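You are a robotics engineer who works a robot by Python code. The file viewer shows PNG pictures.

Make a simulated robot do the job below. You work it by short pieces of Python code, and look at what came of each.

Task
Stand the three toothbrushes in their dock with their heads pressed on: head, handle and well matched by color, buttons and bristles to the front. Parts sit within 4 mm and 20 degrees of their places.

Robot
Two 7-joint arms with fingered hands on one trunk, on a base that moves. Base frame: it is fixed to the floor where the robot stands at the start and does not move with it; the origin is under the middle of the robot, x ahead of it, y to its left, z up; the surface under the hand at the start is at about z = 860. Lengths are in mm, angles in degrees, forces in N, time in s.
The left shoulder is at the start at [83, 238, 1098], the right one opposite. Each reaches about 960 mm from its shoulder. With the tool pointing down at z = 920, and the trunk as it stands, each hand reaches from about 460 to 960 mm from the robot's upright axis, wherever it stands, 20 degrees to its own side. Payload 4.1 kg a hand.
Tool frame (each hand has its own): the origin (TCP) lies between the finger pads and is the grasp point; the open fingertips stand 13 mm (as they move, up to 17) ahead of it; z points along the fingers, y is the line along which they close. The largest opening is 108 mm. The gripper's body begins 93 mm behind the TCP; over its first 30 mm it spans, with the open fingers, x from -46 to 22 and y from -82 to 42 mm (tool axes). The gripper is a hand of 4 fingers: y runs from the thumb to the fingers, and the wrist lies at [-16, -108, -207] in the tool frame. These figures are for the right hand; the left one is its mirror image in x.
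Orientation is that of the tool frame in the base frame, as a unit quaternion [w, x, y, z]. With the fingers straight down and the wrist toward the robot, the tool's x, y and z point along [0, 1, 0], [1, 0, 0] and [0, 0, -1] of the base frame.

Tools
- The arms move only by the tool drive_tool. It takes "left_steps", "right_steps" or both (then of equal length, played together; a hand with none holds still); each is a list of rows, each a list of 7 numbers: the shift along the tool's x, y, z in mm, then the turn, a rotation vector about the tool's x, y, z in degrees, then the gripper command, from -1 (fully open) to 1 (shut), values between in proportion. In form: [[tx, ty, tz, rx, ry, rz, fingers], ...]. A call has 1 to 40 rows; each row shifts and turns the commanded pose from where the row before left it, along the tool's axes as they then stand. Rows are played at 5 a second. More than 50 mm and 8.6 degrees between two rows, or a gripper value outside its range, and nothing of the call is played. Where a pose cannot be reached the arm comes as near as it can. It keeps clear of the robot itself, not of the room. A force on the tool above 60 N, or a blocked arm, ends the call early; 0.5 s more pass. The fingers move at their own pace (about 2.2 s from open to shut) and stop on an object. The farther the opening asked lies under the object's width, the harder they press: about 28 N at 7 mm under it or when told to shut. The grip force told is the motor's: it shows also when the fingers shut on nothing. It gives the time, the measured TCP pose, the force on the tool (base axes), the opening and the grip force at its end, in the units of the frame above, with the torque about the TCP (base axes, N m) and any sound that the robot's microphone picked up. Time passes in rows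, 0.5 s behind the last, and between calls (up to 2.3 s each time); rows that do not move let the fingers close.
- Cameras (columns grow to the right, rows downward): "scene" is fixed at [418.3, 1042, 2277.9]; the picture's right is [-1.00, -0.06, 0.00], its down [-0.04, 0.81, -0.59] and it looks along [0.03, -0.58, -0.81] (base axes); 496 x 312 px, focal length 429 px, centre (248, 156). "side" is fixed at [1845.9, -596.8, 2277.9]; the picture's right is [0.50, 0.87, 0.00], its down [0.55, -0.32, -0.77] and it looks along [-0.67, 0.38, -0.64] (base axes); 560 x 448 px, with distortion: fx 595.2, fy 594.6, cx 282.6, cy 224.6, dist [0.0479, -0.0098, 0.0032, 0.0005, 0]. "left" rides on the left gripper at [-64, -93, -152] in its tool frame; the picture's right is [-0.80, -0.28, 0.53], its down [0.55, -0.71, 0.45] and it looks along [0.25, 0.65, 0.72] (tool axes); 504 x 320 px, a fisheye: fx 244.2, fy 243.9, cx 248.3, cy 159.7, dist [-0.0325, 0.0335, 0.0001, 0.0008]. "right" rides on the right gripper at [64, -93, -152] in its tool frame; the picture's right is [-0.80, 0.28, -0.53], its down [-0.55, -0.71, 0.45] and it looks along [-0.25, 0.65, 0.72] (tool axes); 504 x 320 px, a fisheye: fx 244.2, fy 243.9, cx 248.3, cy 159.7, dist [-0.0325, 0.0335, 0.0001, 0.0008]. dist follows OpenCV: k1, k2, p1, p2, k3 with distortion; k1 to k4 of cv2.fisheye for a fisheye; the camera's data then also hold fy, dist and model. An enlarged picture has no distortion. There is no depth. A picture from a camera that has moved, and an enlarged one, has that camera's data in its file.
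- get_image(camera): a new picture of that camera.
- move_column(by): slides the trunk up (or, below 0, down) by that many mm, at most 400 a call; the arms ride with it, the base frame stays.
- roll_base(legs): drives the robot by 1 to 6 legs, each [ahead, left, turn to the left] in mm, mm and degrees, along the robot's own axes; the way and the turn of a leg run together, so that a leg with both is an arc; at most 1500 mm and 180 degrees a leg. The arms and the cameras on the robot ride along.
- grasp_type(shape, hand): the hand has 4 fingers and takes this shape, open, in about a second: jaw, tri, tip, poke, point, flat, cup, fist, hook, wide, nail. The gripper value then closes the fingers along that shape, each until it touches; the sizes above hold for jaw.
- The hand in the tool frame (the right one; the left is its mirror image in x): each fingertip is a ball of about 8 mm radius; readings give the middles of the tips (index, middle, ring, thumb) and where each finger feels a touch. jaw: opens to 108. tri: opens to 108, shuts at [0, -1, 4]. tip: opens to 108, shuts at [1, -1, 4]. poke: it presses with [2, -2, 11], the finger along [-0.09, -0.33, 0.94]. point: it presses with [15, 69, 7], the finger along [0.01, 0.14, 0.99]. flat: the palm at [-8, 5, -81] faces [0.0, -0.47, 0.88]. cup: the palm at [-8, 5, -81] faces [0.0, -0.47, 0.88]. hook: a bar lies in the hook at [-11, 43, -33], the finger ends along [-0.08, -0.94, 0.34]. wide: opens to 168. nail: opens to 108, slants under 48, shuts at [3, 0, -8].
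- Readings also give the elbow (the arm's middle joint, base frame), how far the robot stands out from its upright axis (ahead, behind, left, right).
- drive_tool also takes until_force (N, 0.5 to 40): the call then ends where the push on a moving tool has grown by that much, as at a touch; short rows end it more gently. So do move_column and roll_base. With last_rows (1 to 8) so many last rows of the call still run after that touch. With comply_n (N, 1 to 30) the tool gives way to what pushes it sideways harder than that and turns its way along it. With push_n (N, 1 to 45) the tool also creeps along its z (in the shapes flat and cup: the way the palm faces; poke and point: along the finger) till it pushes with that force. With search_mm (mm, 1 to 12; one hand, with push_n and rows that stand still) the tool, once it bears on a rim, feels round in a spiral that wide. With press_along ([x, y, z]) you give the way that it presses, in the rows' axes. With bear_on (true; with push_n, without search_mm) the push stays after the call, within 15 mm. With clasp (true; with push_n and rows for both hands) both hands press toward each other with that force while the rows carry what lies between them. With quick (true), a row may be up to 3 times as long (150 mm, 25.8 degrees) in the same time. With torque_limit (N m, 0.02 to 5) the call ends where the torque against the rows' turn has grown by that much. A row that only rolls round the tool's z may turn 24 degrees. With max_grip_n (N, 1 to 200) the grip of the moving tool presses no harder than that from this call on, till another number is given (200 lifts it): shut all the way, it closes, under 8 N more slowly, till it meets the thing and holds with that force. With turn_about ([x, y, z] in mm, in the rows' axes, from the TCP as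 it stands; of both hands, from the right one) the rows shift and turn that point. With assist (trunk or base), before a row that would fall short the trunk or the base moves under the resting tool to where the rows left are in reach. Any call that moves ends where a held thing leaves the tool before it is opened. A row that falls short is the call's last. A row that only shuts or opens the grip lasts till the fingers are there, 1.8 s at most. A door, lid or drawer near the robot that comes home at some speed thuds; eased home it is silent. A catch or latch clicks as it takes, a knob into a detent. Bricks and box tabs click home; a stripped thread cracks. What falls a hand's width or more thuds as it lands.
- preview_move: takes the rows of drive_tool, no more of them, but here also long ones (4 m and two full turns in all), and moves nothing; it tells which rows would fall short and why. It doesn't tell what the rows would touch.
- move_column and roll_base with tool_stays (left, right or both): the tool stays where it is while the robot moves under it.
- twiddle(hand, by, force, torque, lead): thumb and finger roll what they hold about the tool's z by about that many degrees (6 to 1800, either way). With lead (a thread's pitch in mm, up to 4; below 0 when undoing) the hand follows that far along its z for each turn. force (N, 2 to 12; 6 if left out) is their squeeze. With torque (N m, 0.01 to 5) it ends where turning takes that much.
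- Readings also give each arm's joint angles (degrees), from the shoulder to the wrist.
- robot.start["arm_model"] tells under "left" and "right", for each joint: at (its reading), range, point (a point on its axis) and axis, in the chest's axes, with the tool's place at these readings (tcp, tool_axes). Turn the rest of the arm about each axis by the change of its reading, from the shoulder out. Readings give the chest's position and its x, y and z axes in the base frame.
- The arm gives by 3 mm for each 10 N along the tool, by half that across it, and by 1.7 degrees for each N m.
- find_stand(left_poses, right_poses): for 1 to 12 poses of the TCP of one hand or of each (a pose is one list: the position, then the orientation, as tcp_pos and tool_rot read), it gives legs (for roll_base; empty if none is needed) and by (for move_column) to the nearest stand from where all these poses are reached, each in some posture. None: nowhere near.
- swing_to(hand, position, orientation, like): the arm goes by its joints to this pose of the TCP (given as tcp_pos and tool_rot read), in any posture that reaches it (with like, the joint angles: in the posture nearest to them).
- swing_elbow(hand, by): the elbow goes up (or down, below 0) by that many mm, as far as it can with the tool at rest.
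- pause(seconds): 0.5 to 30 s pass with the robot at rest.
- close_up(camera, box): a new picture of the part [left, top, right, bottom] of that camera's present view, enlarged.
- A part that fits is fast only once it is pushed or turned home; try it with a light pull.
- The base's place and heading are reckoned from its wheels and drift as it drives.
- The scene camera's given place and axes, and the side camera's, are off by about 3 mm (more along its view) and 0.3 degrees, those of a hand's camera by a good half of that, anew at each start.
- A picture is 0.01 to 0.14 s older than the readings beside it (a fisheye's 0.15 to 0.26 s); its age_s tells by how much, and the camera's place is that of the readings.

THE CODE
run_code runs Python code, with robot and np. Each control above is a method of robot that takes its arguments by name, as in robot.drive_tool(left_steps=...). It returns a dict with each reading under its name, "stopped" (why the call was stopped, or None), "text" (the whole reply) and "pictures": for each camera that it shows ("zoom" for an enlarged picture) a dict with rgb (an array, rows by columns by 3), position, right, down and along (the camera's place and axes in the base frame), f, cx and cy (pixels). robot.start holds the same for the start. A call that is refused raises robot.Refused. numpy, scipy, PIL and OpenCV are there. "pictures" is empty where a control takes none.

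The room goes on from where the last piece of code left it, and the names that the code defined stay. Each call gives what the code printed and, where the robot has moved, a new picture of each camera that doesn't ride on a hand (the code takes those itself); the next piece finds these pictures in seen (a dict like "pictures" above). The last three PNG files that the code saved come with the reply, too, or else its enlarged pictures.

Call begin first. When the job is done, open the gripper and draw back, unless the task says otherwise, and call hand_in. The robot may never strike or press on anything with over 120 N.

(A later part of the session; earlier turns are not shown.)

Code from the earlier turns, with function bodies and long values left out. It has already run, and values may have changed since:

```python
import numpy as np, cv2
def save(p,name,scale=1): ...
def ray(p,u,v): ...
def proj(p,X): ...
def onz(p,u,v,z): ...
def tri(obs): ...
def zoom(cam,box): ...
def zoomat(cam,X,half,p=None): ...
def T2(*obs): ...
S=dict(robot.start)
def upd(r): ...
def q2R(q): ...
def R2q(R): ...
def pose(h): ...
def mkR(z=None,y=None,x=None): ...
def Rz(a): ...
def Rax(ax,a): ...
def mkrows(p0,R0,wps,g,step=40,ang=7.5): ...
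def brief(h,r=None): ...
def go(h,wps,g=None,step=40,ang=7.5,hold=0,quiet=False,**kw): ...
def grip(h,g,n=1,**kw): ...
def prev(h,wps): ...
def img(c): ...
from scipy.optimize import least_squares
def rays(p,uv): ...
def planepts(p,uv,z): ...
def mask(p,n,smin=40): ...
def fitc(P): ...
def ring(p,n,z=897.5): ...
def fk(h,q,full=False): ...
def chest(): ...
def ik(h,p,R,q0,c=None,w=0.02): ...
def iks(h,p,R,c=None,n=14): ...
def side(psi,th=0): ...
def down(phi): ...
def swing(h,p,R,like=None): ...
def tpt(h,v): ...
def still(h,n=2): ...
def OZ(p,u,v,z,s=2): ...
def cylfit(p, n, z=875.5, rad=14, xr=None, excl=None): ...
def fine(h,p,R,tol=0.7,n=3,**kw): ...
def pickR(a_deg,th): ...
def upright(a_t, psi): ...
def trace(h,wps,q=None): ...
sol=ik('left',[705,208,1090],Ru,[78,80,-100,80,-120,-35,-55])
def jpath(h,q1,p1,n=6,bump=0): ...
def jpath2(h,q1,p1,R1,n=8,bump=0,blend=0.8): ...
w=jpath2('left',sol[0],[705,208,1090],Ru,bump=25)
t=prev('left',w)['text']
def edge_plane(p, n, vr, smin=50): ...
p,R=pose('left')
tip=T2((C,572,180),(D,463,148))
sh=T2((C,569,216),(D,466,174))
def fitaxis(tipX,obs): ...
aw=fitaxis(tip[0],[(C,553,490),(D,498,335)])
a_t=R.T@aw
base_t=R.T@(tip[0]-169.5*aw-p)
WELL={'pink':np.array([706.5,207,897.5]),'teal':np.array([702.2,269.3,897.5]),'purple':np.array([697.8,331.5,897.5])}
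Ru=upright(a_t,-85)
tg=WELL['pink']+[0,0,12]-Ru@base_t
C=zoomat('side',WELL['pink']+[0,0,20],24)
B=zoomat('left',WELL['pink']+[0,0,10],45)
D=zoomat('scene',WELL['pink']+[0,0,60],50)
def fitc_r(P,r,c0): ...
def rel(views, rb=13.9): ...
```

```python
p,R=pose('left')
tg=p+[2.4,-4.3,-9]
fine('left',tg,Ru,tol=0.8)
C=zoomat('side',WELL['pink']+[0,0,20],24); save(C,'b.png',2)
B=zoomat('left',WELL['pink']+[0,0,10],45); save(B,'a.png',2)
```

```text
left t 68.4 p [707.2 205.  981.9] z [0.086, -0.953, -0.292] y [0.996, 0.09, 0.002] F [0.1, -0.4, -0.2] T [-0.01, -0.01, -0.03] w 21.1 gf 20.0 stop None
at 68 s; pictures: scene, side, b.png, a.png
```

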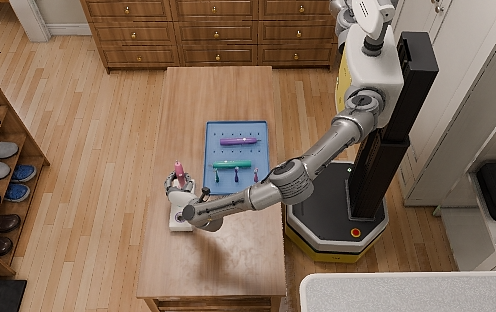

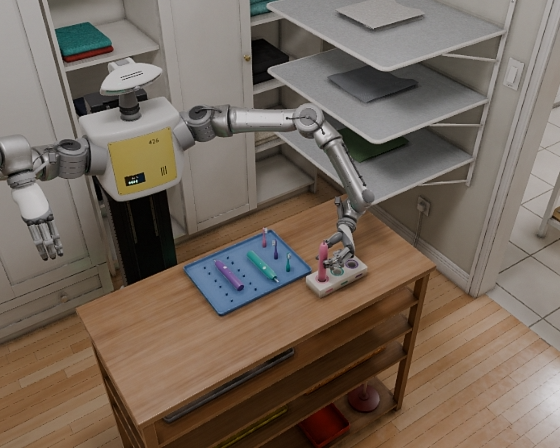

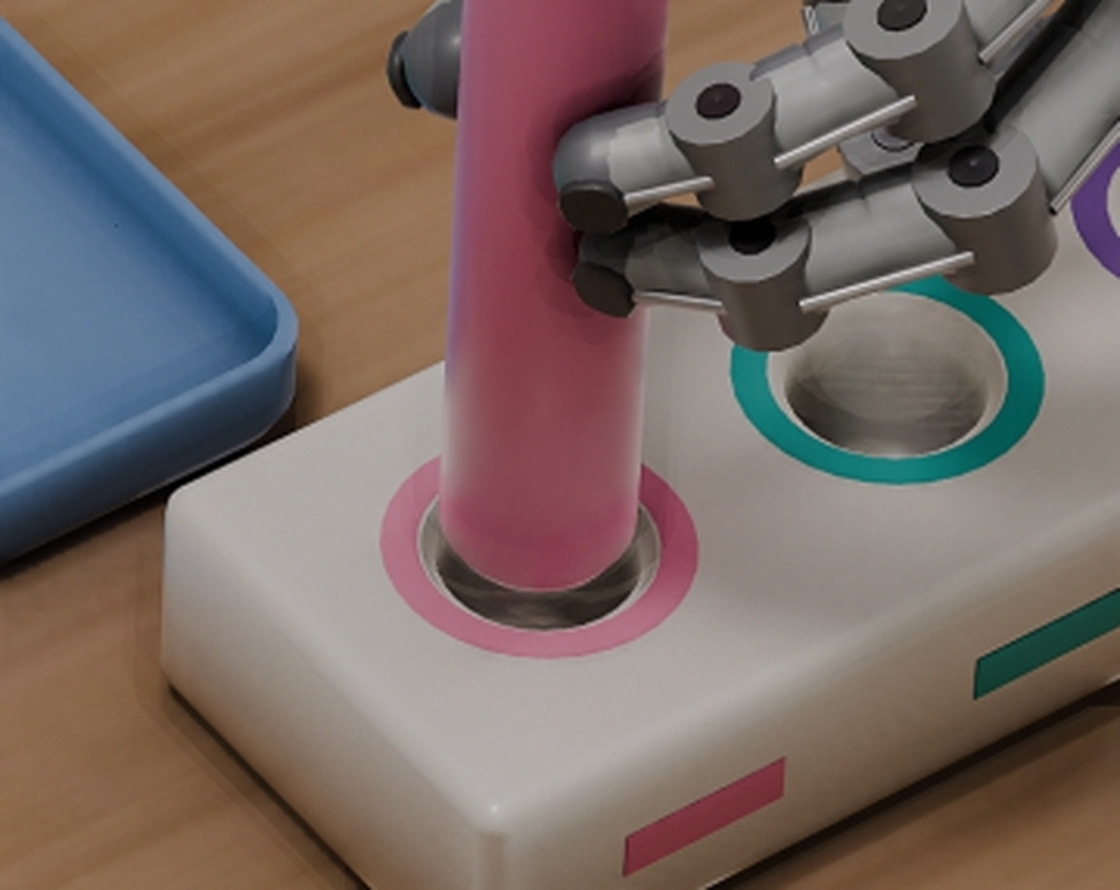

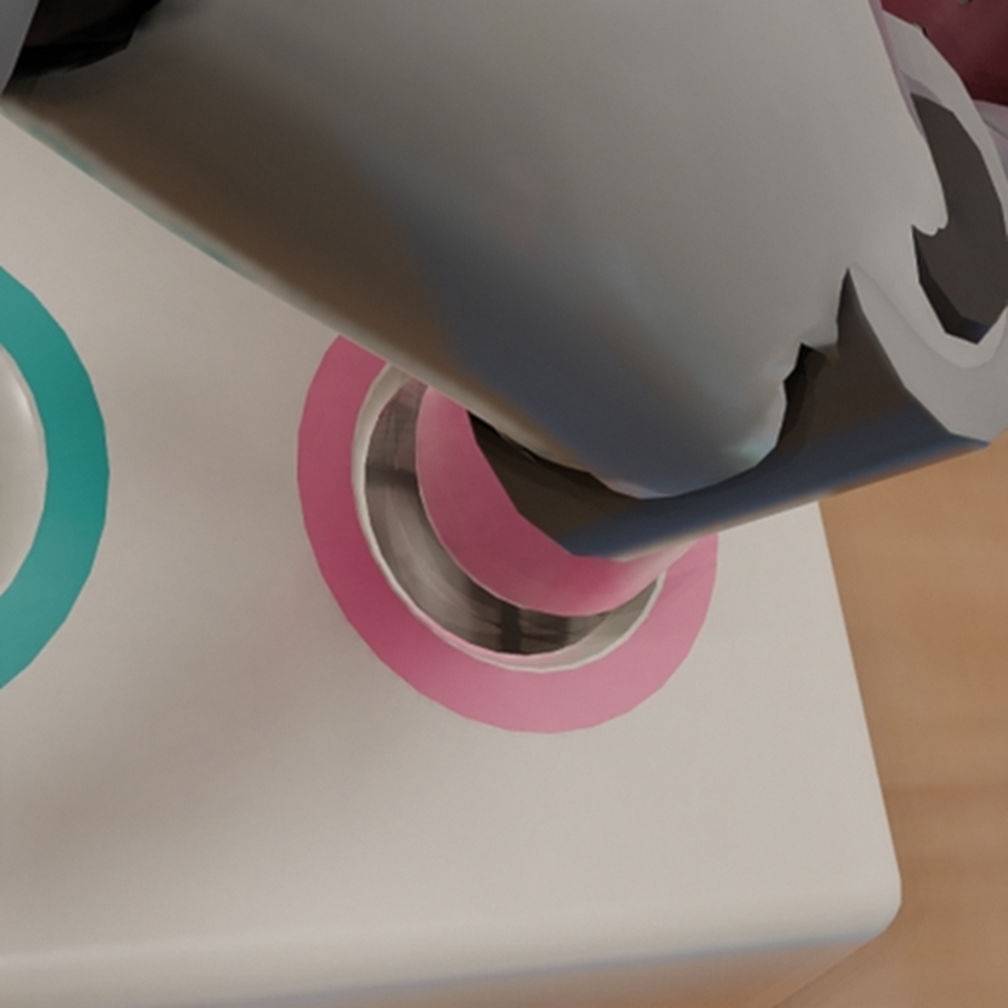

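```python
p,R=pose('left')
r=go('left',[(p+[0.3,0,-42],R)],step=3,until_force=4)
C=zoomat('side',WELL['pink']+[0,0,70],45); save(C,'b.png',2)
B=zoomat('left',WELL['pink']+[0,0,10],45); save(B,'a.png',2)
```

```text
left t 71.4 p [708.9 204.9 954. ] z [0.085, -0.953, -0.291] y [0.996, 0.088, 0.003] F [0.4, -0.3, 1.3] T [-0.02, -0.04, -0.01] w 21.0 gf 20.5 stop stopped in row 12 (left hand): the force on the tool changed by as much as was asked; the commanded pose now lies on the row's line, as far along as the tool got
   ['left_touch: [[-8.6, 14.3, 2.6], [8.7, 14.0, 3.7], -, [1.4, -13.0, 2.5]]']
at 71 s; pictures: scene, side, b.png, a.png
```

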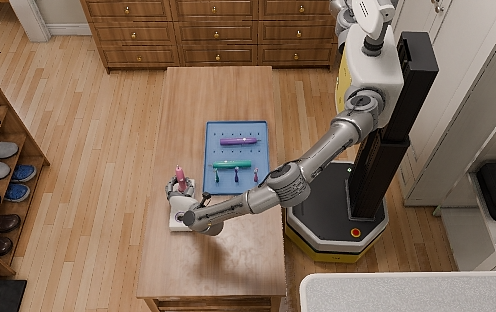

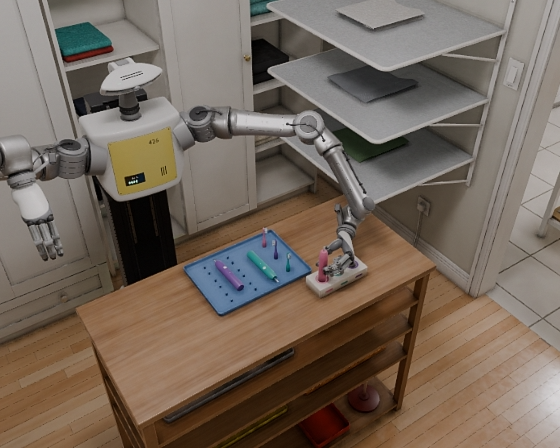

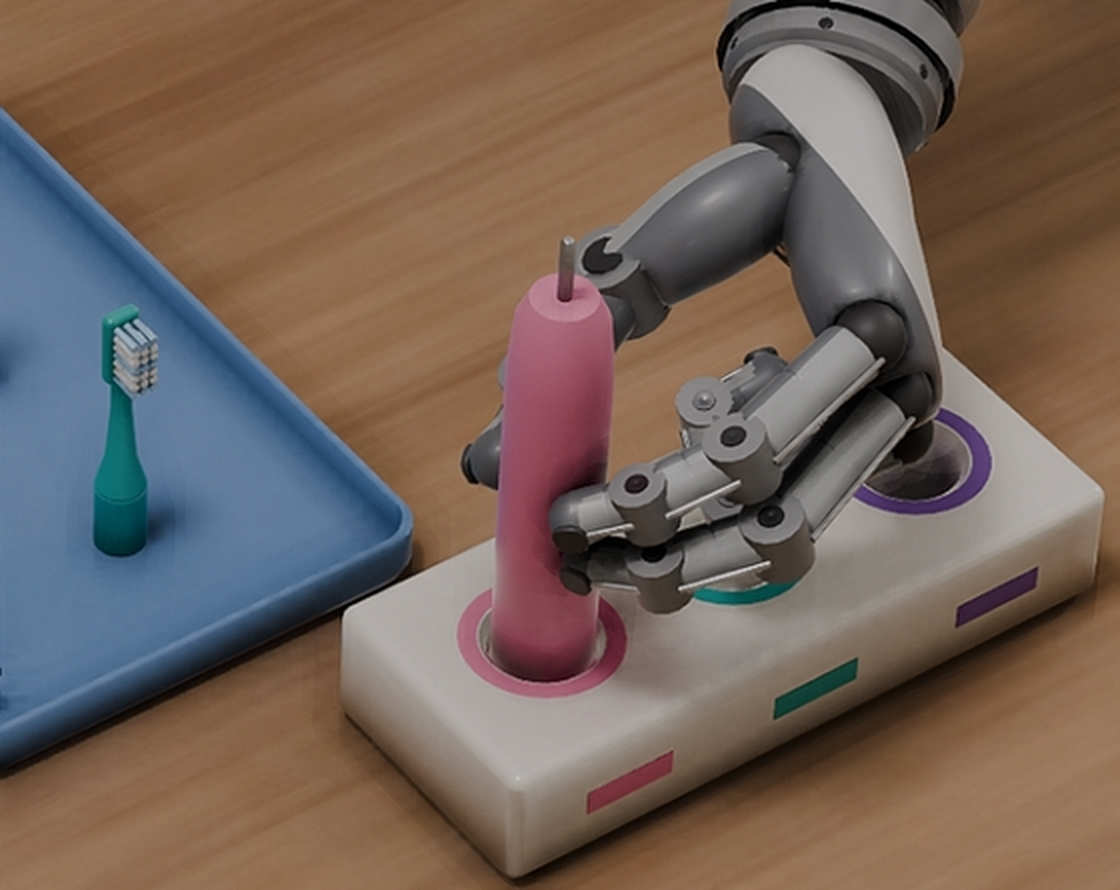

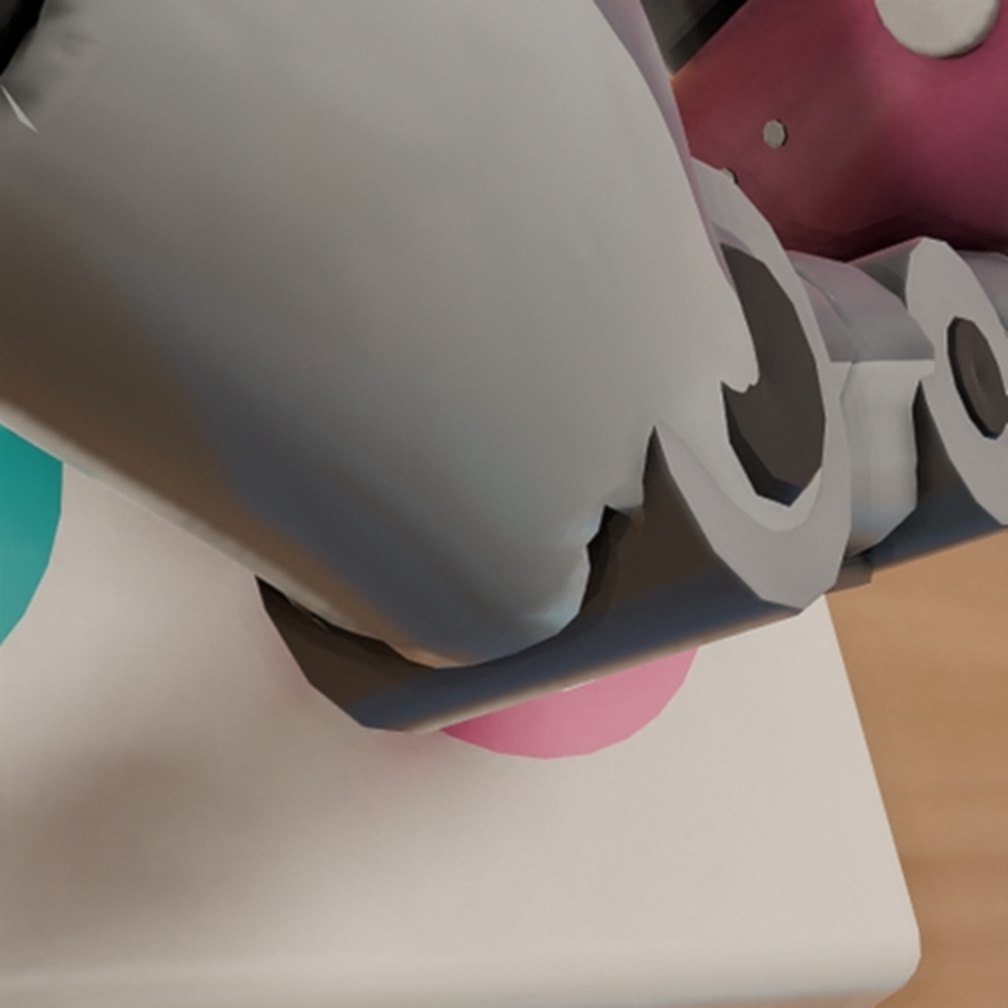

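```python
grip('left',0.1,n=1); still('left',2)
p,R=pose('left')
go('left',[(p-45*R[:,2],R)],step=12,quiet=True)
go('left',[(p-60*R[:,2]+[0,0,70],R)],step=25,hold=1)
C=zoomat('side',WELL['pink']+[0,0,75],45); save(C,'b.png',2)
B=zoomat('left',WELL['pink']+[0,0,100],70); save(B,'a.png',2)
D=zoomat('scene',WELL['pink']+[0,0,70],42); save(D,'c.png',2)
```

```text
left t 73.1 p [708.8 204.5 953.7] z [0.086, -0.953, -0.292] y [0.996, 0.09, 0.002] F [0.6, -0.5, 0.5] T [-0.01, 0.03, 0.02] w 47.8 gf 0.2 stop None
left t 76.2 p [ 703.5  262.6 1043.5] z [0.088, -0.952, -0.295] y [0.996, 0.09, 0.006] F [0.1, -0.2, 0.2] T [-0.02, 0.0, -0.02] w 48.2 gf 0.0 stop None
at 76 s; pictures: scene, side, b.png, a.png, c.png
```

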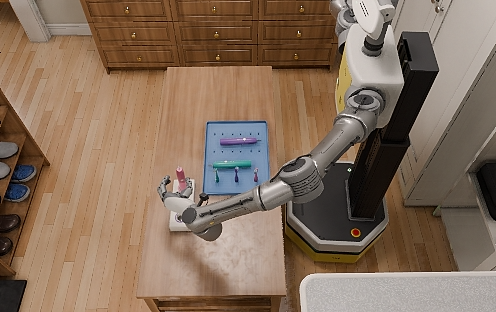

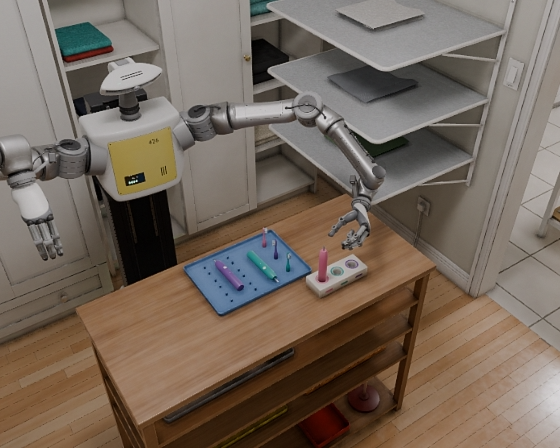

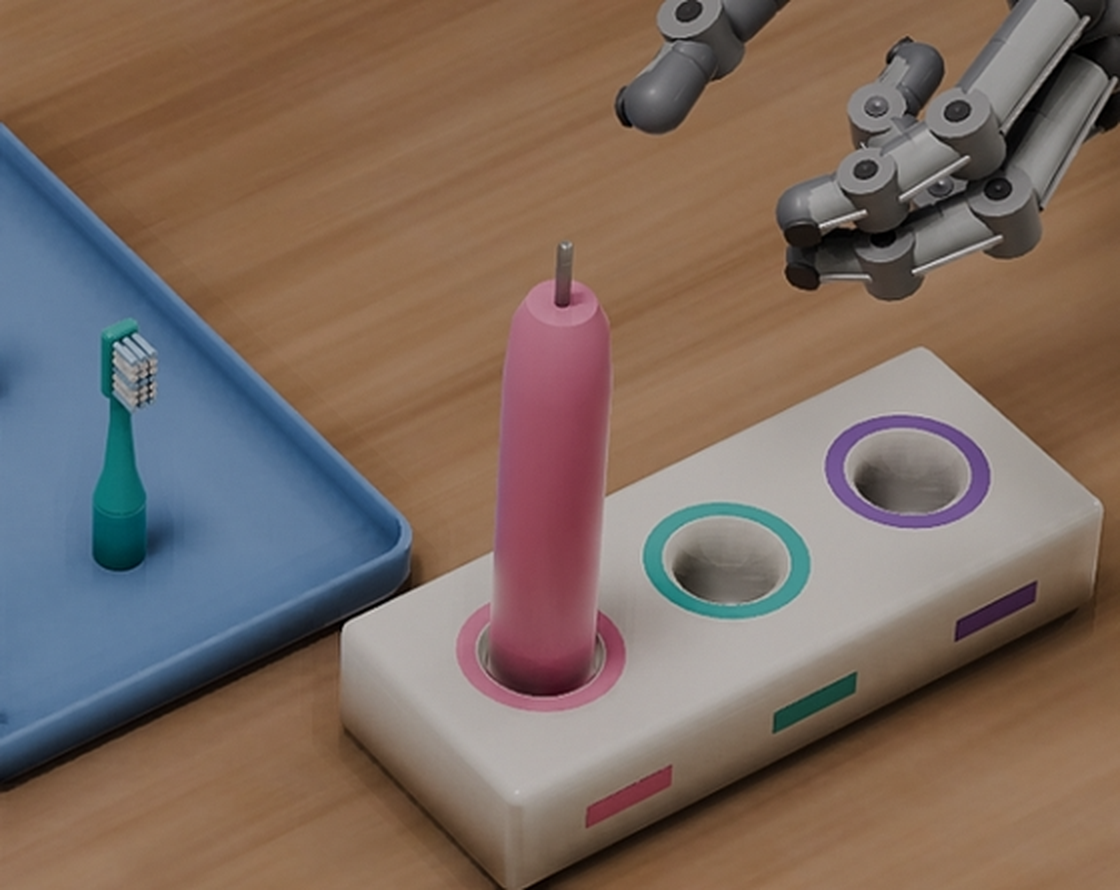

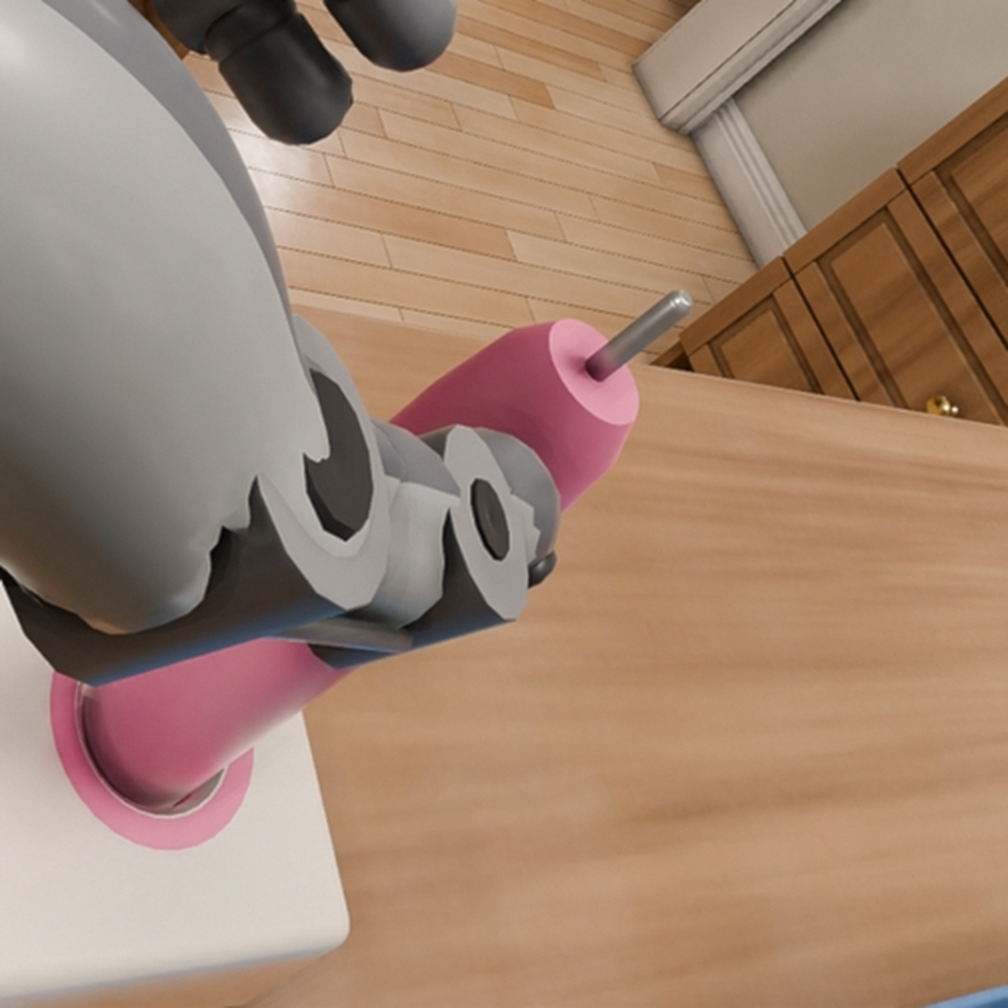

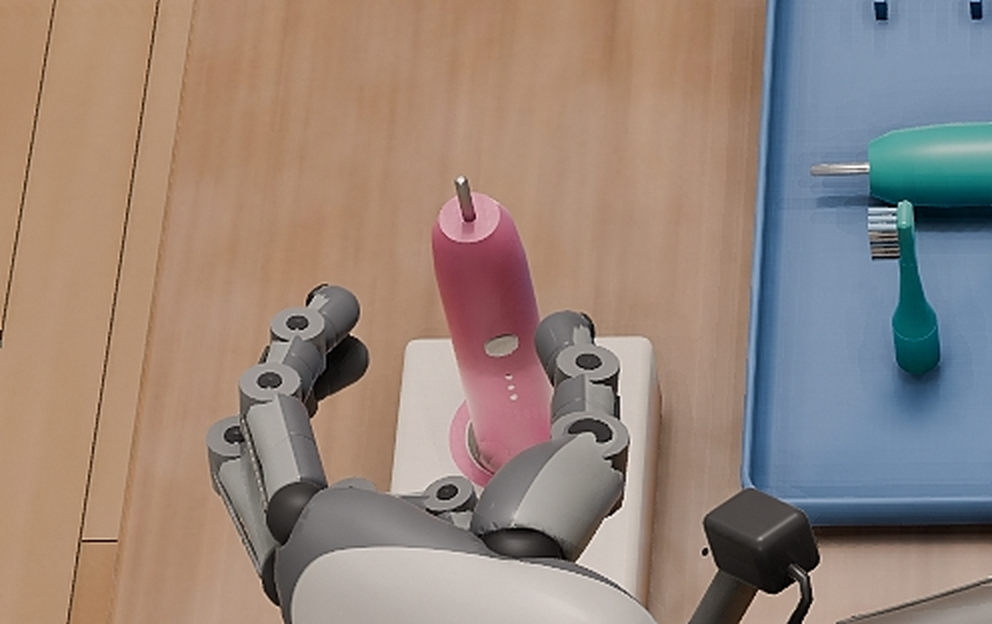

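```python
print('tip',T2((C,565,245),(D,461,181)),'sh',T2((C,562,302),(D,469,218)), T2((C,565,245),(D,461,181),(B,682,299)))
p,R=pose('left')
go('left',[([703,270,1160],R)],g=0.27,step=30)
Rk,ak=pickR(6,5)
sol=ik('left',[560,50,1120],Rk,[115,48,-112,90,-72,100,-30]); print(sol)
w=jpath2('left',sol[0],[560,50,1120],Rk,bump=30)
t=prev('left',w)['text']; print(t)
if t.startswith('every'):
    go('left',w,step=40,ang=8,hold=1); print(S['left_joint angles'],S['left_elbow'])
    go('left',[([555,70,1000],Rk)],step=30,hold=2)
B=zoomat('left',[555,100,890],75); save(B,'a.png',2)
C=zoomat('side',[540,110,910],42); save(C,'b.png',2)
D=zoomat('scene',[540,110,910],42); save(D,'c.png',2)
```

```text
tip (array([ 706.2,  206.8, 1040.6]), [1.7, 1.7]) sh (array([ 706.3,  206.9, 1021.2]), [1.8, 1.8]) (array([ 706.7,  206.8, 1041.5]), [1.9, 1.8, 0.9])
left t 77.4 p [ 704.1  268.9 1158.5] z [0.088, -0.952, -0.295] y [0.996, 0.09, 0.006] F [-0.3, -0.3, -0.6] T [-0.04, -0.01, -0.02] w 40.9 gf 0.0 stop None
(array([ 119.2,   49.9, -111.8,   88.5,  -72. ,  105.8,  -37.3]), np.float64(0.0015639106131237115), array([ 390.4,  201.7, 1426. ]), array([ 573.3,  -57.4, 1327.6]), 9.243640764230435)
every row is in reach
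left fingertips at the last pose, as now bent (base frame): [[564.0, 77.0, 1116.0], [546.0, 76.0, 1118.0], [537.0, 39.0, 1182.0], [559.0, 21.0, 1118.0]]
left t 82.8 p [ 558.9   48.6 1121.2] z [-0.09, -0.009, -0.996] y [-0.102, 0.995, 0.001] F [1.2, 0.9, 0.2] T [0.0, -0.01, 0.0] w 40.9 gf 0.1 stop None
[127.7, 47.0, -124.6, 89.8, -64.9, 97.9, -40.1] [373.1, 177.2, 1465.9]
left t 84.5 p [ 554.9   67.5 1000. ] z [-0.088, -0.006, -0.996] y [-0.102, 0.995, 0.002] F [-0.2, -0.4, 1.0] T [0.0, 0.01, 0.0] w 40.9 gf 0.0 stop None
at 84 s; pictures: scene, side, a.png, b.png, c.png
```

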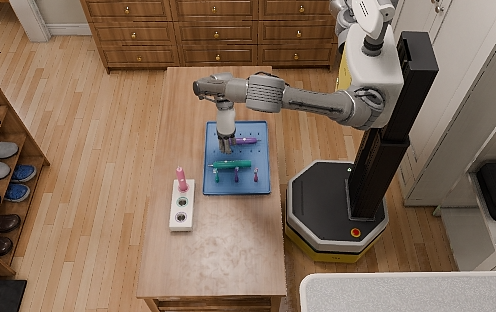

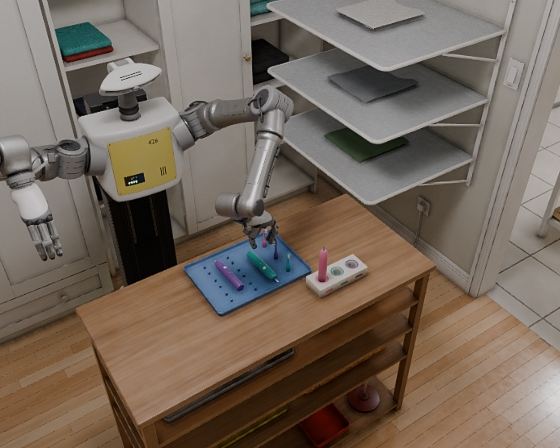

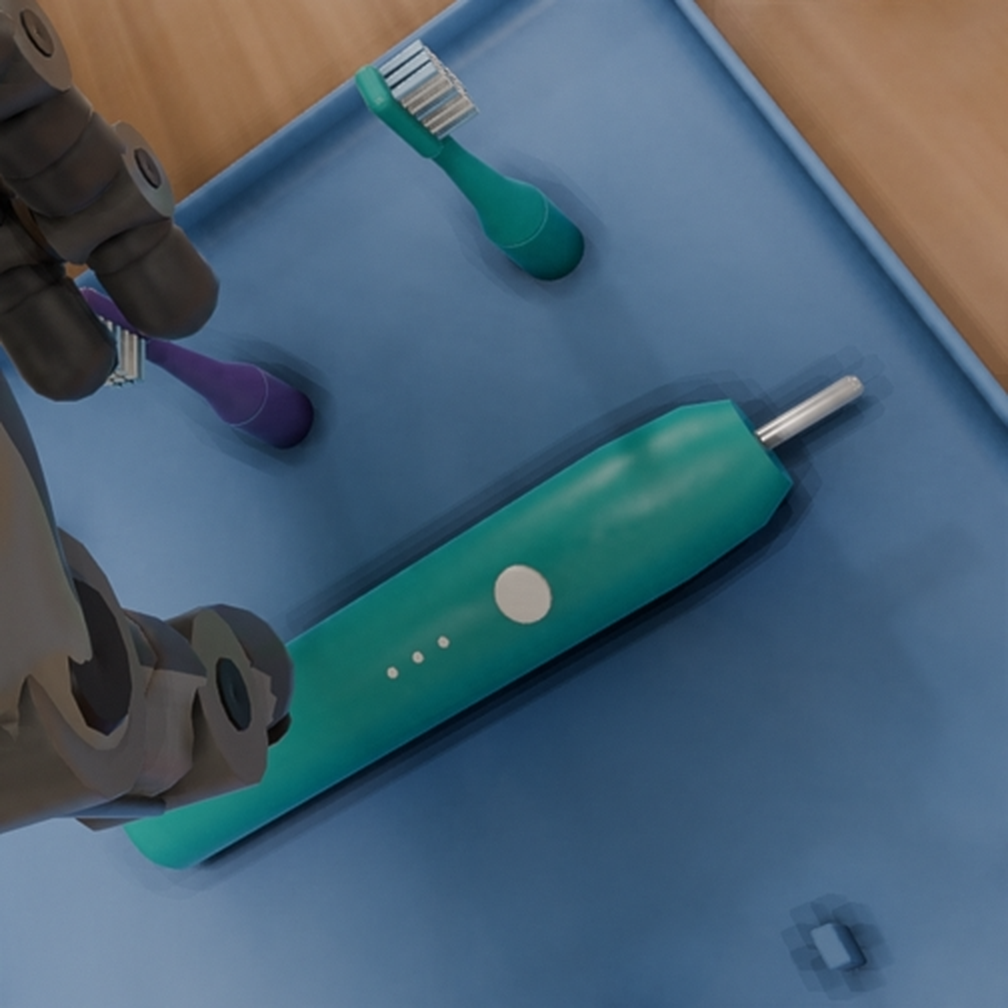

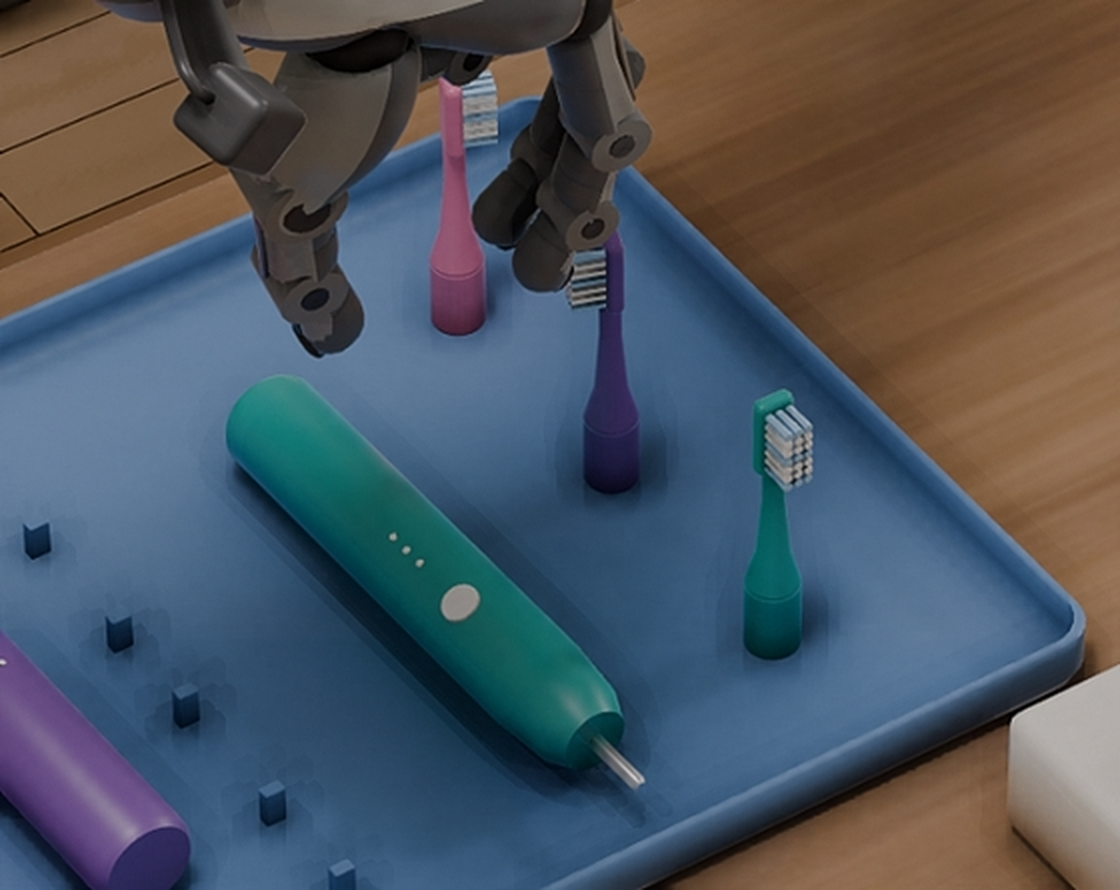

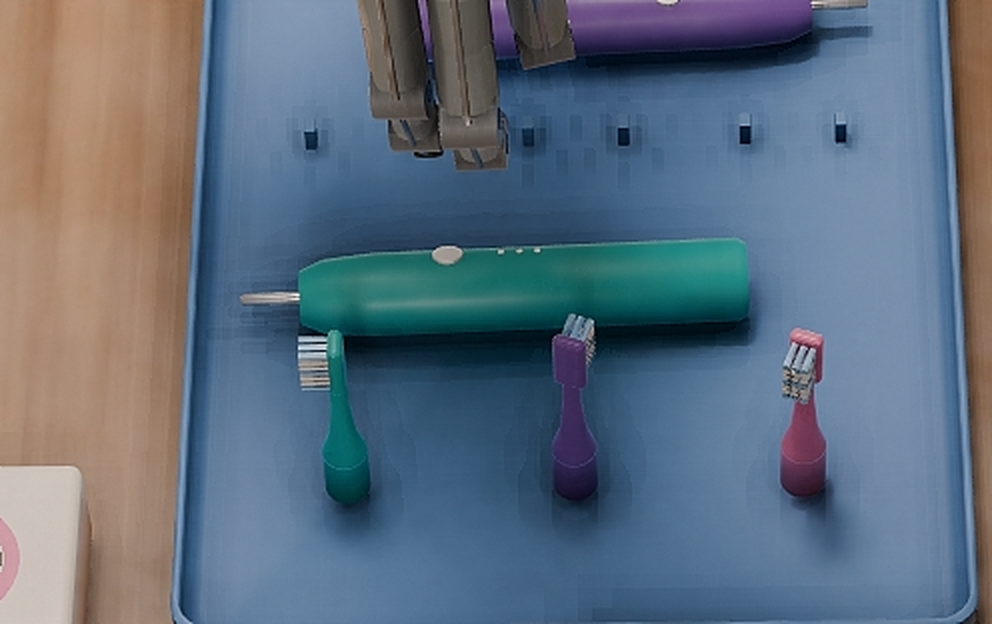

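```python
print('tip',T2((B,855,385),(C,638,781),(D,242,299)),'sh',T2((B,763,437),(C,595,741),(D,300,297)),'btn',T2((B,523,594),(C,460,602),(D,447,255)))
print('B only',OZ(B,855,385,876),OZ(B,763,437,876))
print('tealhead',T2((B,367,85),(C,774,398),(D,334,335)),'purple',T2((C,613,236),(D,569,338)))
for pp,nm in ((C,'side'),(D,'scene'),(B,'hand')):
    P=cylfit(pp,'teal',876)
    print(nm,[(x,round((lambda q:(q[:,1].min()+q[:,1].max())/2 if len(q) else 0)(P[np.abs(P[:,0]-x)<1.5]),1)) for x in (480,520,540,560)])
Rk,ak=pickR(5.7,5)
tgt=np.array([555,80.5,878.3])
go('left',[(tgt+[0,-2,75],Rk)],g=0.34,step=20,hold=2)
C=zoomat('side',[540,110,920],42); save(C,'b.png',2)
D=zoomat('scene',[540,110,920],42); save(D,'c.png',2)
```

```text
tip (array([627. ,  84.8, 876.2]), [0.4, 1.7, 2.0]) sh (array([608.3,  83. , 875.6]), [0.2, 1.5, 1.3]) btn (array([558.7,  71.3, 887.9]), [0.4, 1.4, 1.8])
B only [626.8  84.6 876. ] [608.4  83.1 876. ]
tealhead (array([586.2, 146.3, 946.9]), [0.9, 0.5, 1.1]) purple (array([512.1, 142.1, 945.4]), [0.9, 0.9])
side [(480, np.float64(68.3)), (520, np.float64(72.6)), (540, np.float64(73.8)), (560, np.float64(76.0))]
scene [(480, np.float64(73.8)), (520, np.float64(75.2)), (540, np.float64(83.6)), (560, np.float64(86.4))]
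hand [(480, np.float64(58.5)), (520, np.float64(73.7)), (540, np.float64(76.0)), (560, np.float64(78.1))]
left t 85.5 p [554.9  80.8 951.8] z [-0.09, -0.007, -0.996] y [-0.102, 0.995, 0.003] F [0.7, 0.9, 0.7] T [-0.01, 0.0, -0.05] w 33.3 gf 0.2 stop None
at 86 s; pictures: scene, side, b.png, c.png
```

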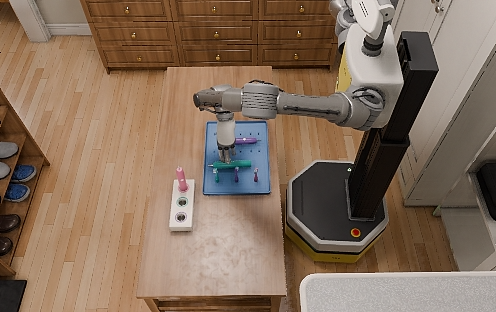

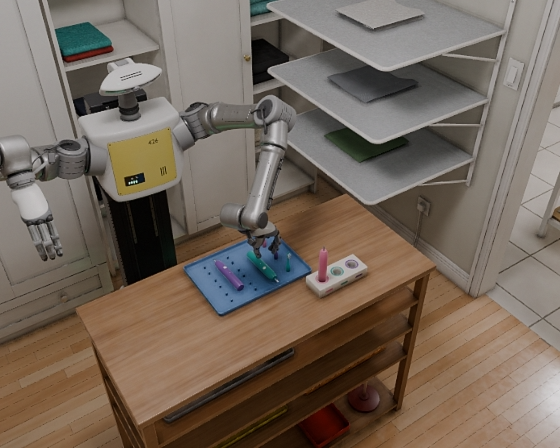

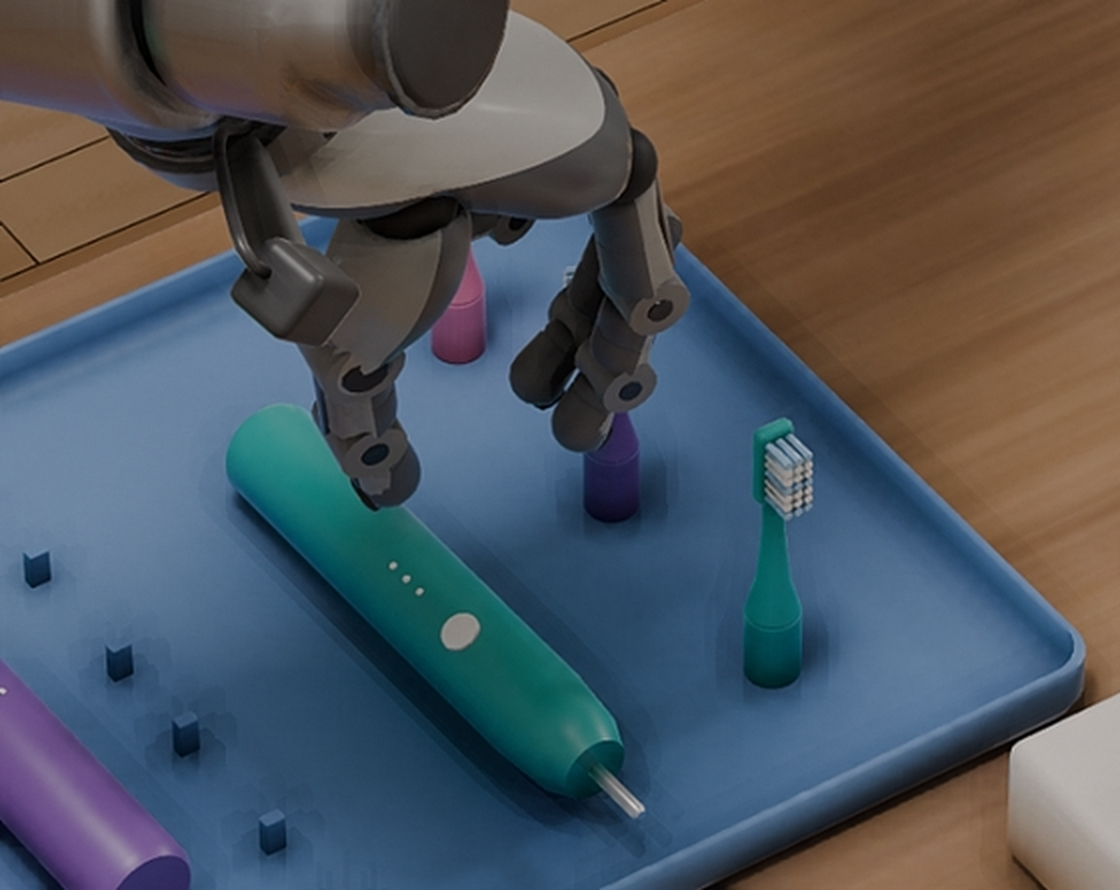

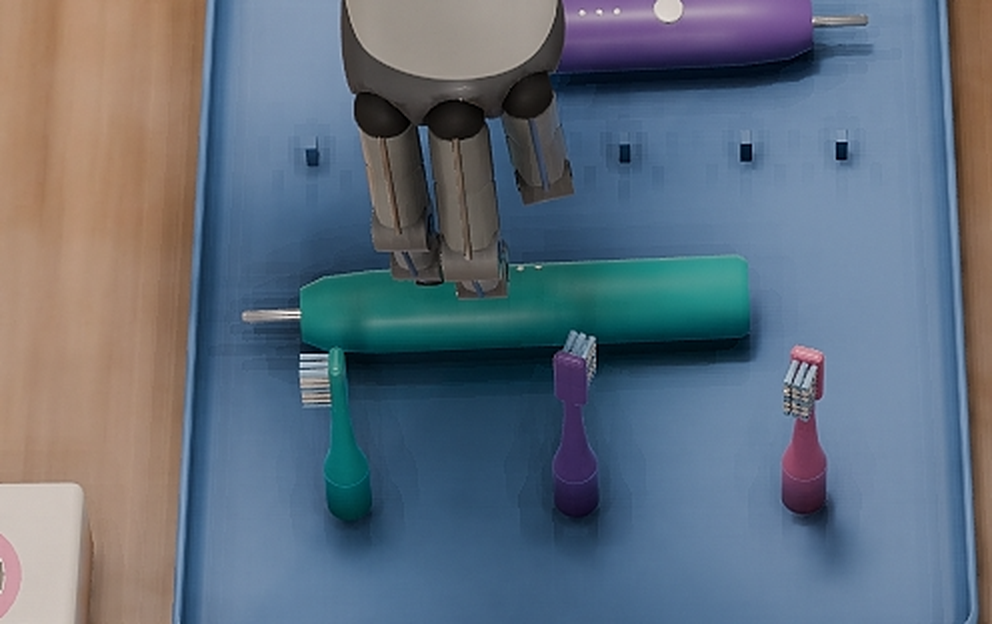

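```python
tgt=np.array([555,77.6,878.3])
go('left',[(tgt+[0,0,50],Rk)],g=0.22,step=10,hold=2)
fine('left',tgt+[0,0,24],Rk,tol=1.0,step=10)
B=zoomat('left',tpt('left',[-15,0,15]),70); save(B,'a.png',2)
C=zoomat('side',[540,110,920],42); save(C,'b.png',2)
D=zoomat('scene',[540,110,920],42); save(D,'c.png',2)
```

```text
left t 86.6 p [555.3  77.9 929.1] z [-0.081, -0.016, -0.997] y [-0.102, 0.995, -0.008] F [-0.2, 0.2, 0.5] T [0.0, -0.01, 0.01] w 39.1 gf 0.0 stop None
left t 87.6 p [554.4  77.8 902.9] z [-0.084, -0.004, -0.996] y [-0.104, 0.995, 0.004] F [0.2, 0.1, 0.2] T [-0.03, 0.03, 0.01] w 39.1 gf 0.1 stop None
at 88 s; pictures: scene, side, a.png, b.png, c.png
```

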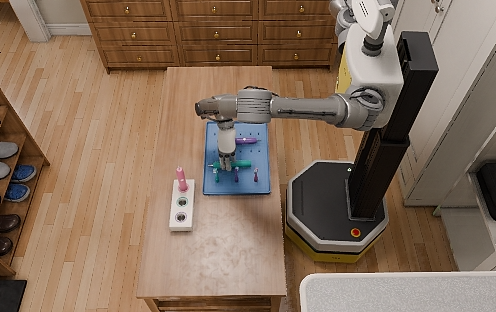

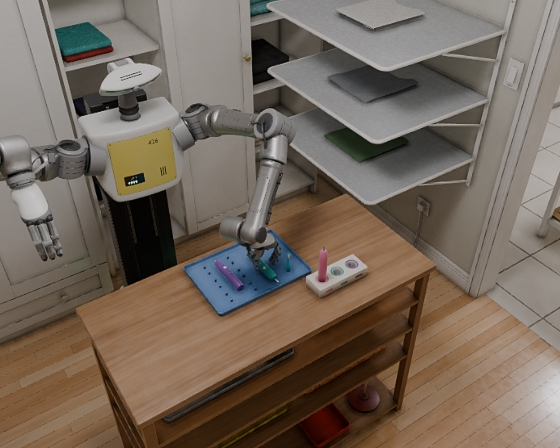

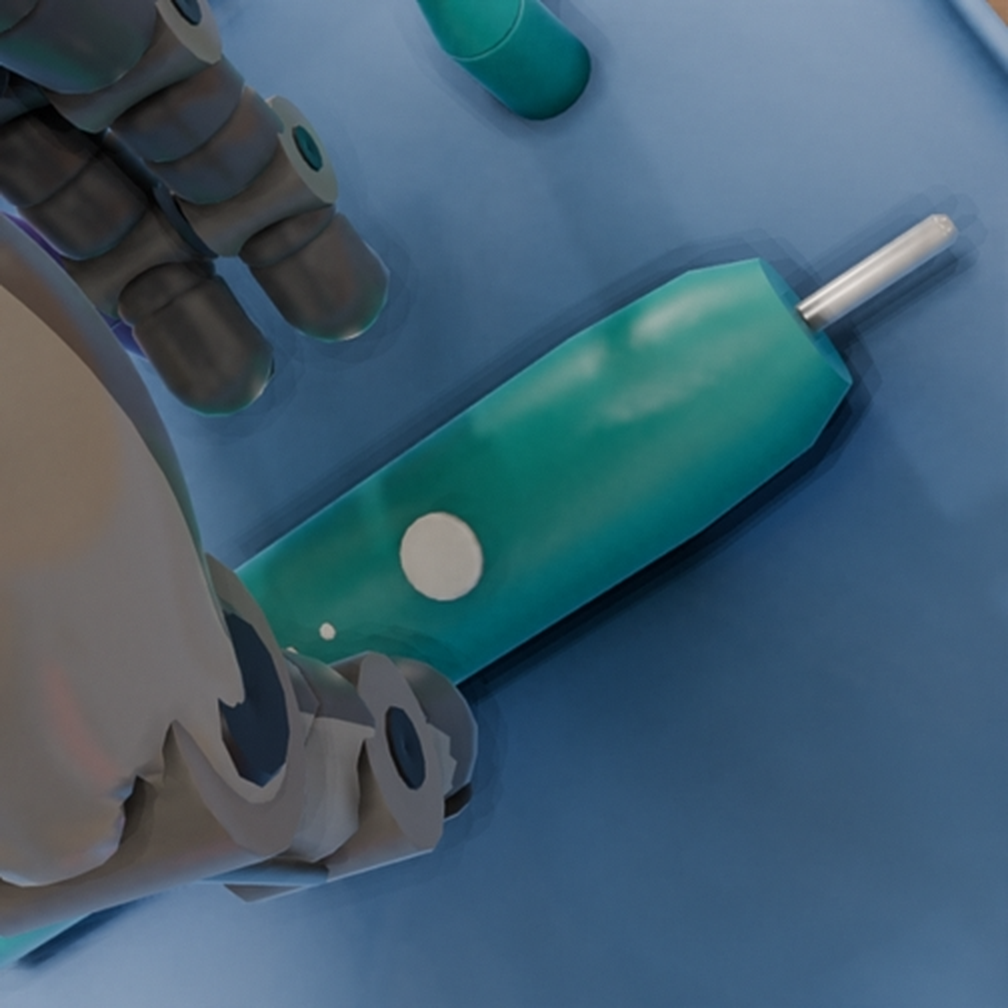

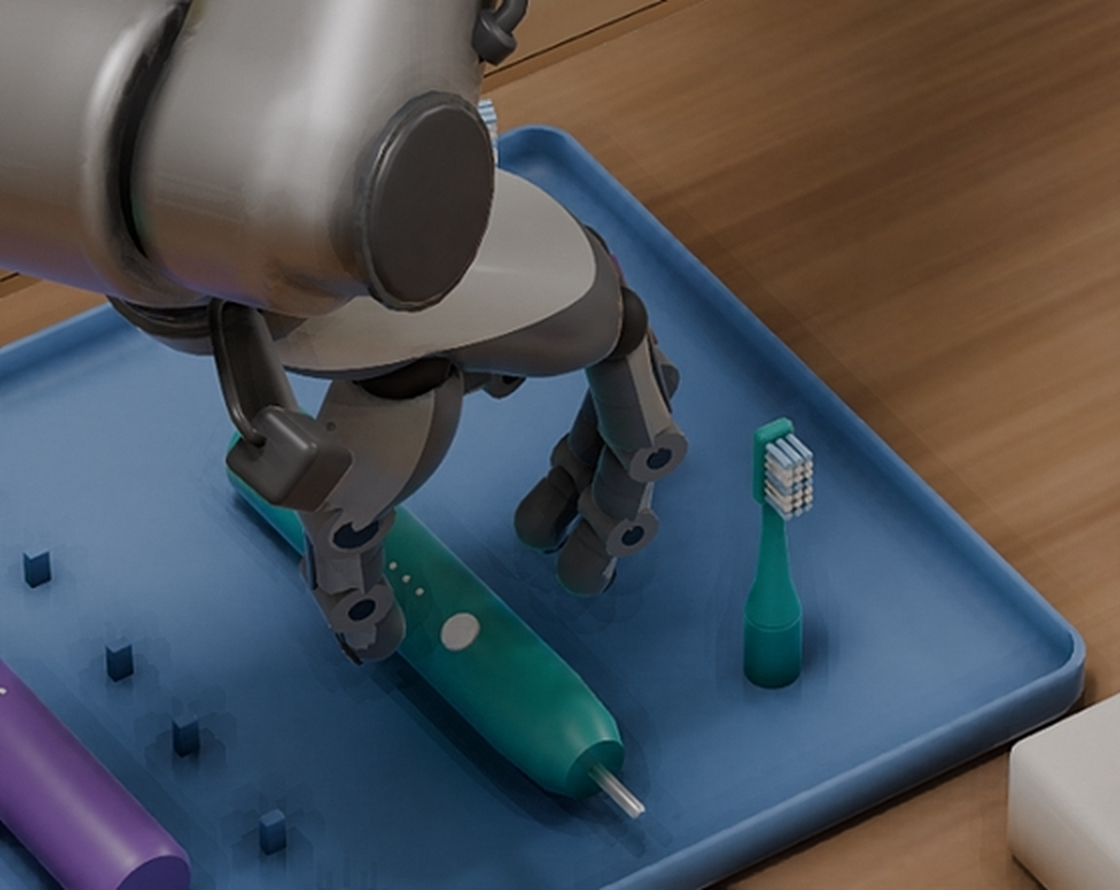

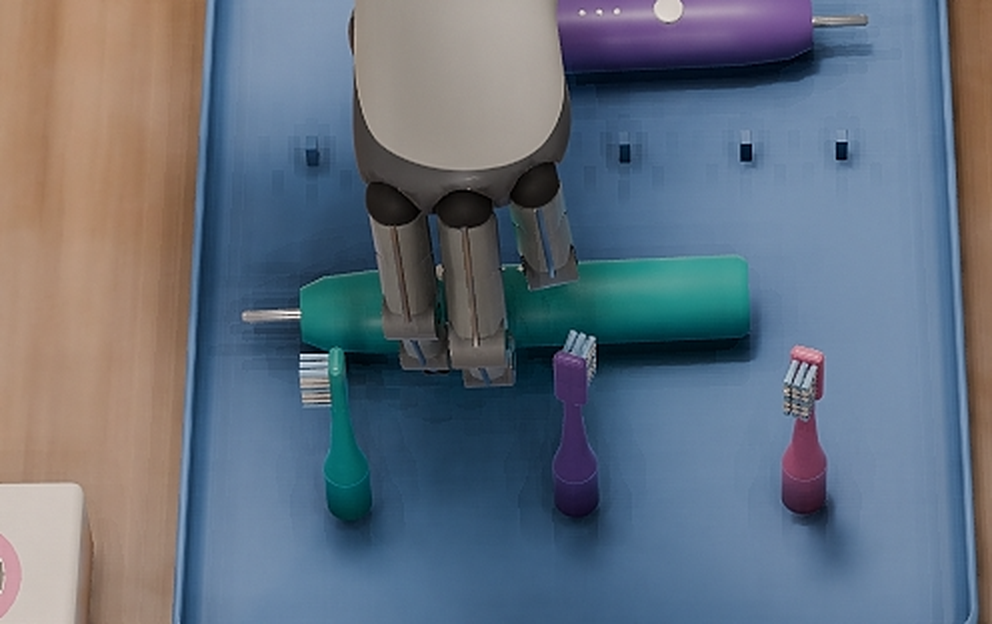

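```python
print(OZ(D,553,285,945),OZ(D,580,335,946), OZ(B,943,228,876),OZ(B,808,317,876))
r=go('left',[(tgt,Rk)],step=5,until_force=3,hold=1)
p,R=pose('left')
if abs(p[2]-tgt[2])<2.5:
    r=grip('left',0.7,n=1,max_grip_n=24); r=still('left',3); brief('left'); print(S['left_fingertips'],S.get('left_touch'))
    p,R=pose('left')
    go('left',[(p+[0,-2,15],R)],step=5,quiet=True)
    go('left',[(p+[0,-25,125],R)],step=20,hold=3); print(S.get('left_mean force'))
B=zoomat('left',tpt('left',[-35,0,5]),75); save(B,'a.png',2)
C=zoomat('side',tpt('left',[0,0,30]),47); save(C,'b.png',2)
D=zoomat('scene',tpt('left',[0,0,50]),50); save(D,'c.png',2)
```

```text
[520.1 115.8 945. ] [510.  135.4 946. ] [627.7  84.5 876. ] [609.7  82.6 876. ]
left t 89.4 p [554.6  76.7 878.3] z [-0.095, -0.012, -0.995] y [-0.09, 0.996, -0.004] F [0.3, -0.2, -0.3] T [-0.03, 0.0, 0.02] w 39.2 gf 0.0 stop stopped in row 6 (left hand): the force on the tool changed by as much as was asked; the commanded pose now lies on the row's line, as far along as the tool got
left t 90.7 p [554.6  76.6 878. ] z [-0.095, -0.012, -0.995] y [-0.09, 0.996, -0.004] F [1.3, 0.2, 0.4] T [0.01, -0.04, 0.01] w 22.5 gf 23.6 stop None
left t 91.8 p [554.7  76.6 878.1] z [-0.092, -0.01, -0.996] y [-0.092, 0.996, -0.002] F [0.2, -0.2, 0.2] T [-0.02, -0.07, 0.0] w 21.7 gf 22.9 stop None
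[[-8.3, 19.3, 3.4], [10.6, 19.1, 3.7], [26.5, -3.1, -71.0], [0.1, -18.2, 3.9]] [[-8.8, 13.4, 1.5], [10.4, 13.9, 2.2], None, [1.7, -13.4, 2.1]]
left t 95.4 p [ 556.4   52.2 1002.4] z [-0.092, -0.01, -0.996] y [-0.092, 0.996, -0.002] F [0.0, 0.3, -1.6] T [0.0, -0.01, 0.02] w 21.6 gf 22.0 stop None
   ['left_touch: [[-9.3, 13.5, 1.5], [9.7, 13.5, 1.8], -, [0.4, -12.4, 2.4]]']
[0.06, -0.23, -0.82]
at 95 s; pictures: scene, side, a.png, b.png, c.png
```

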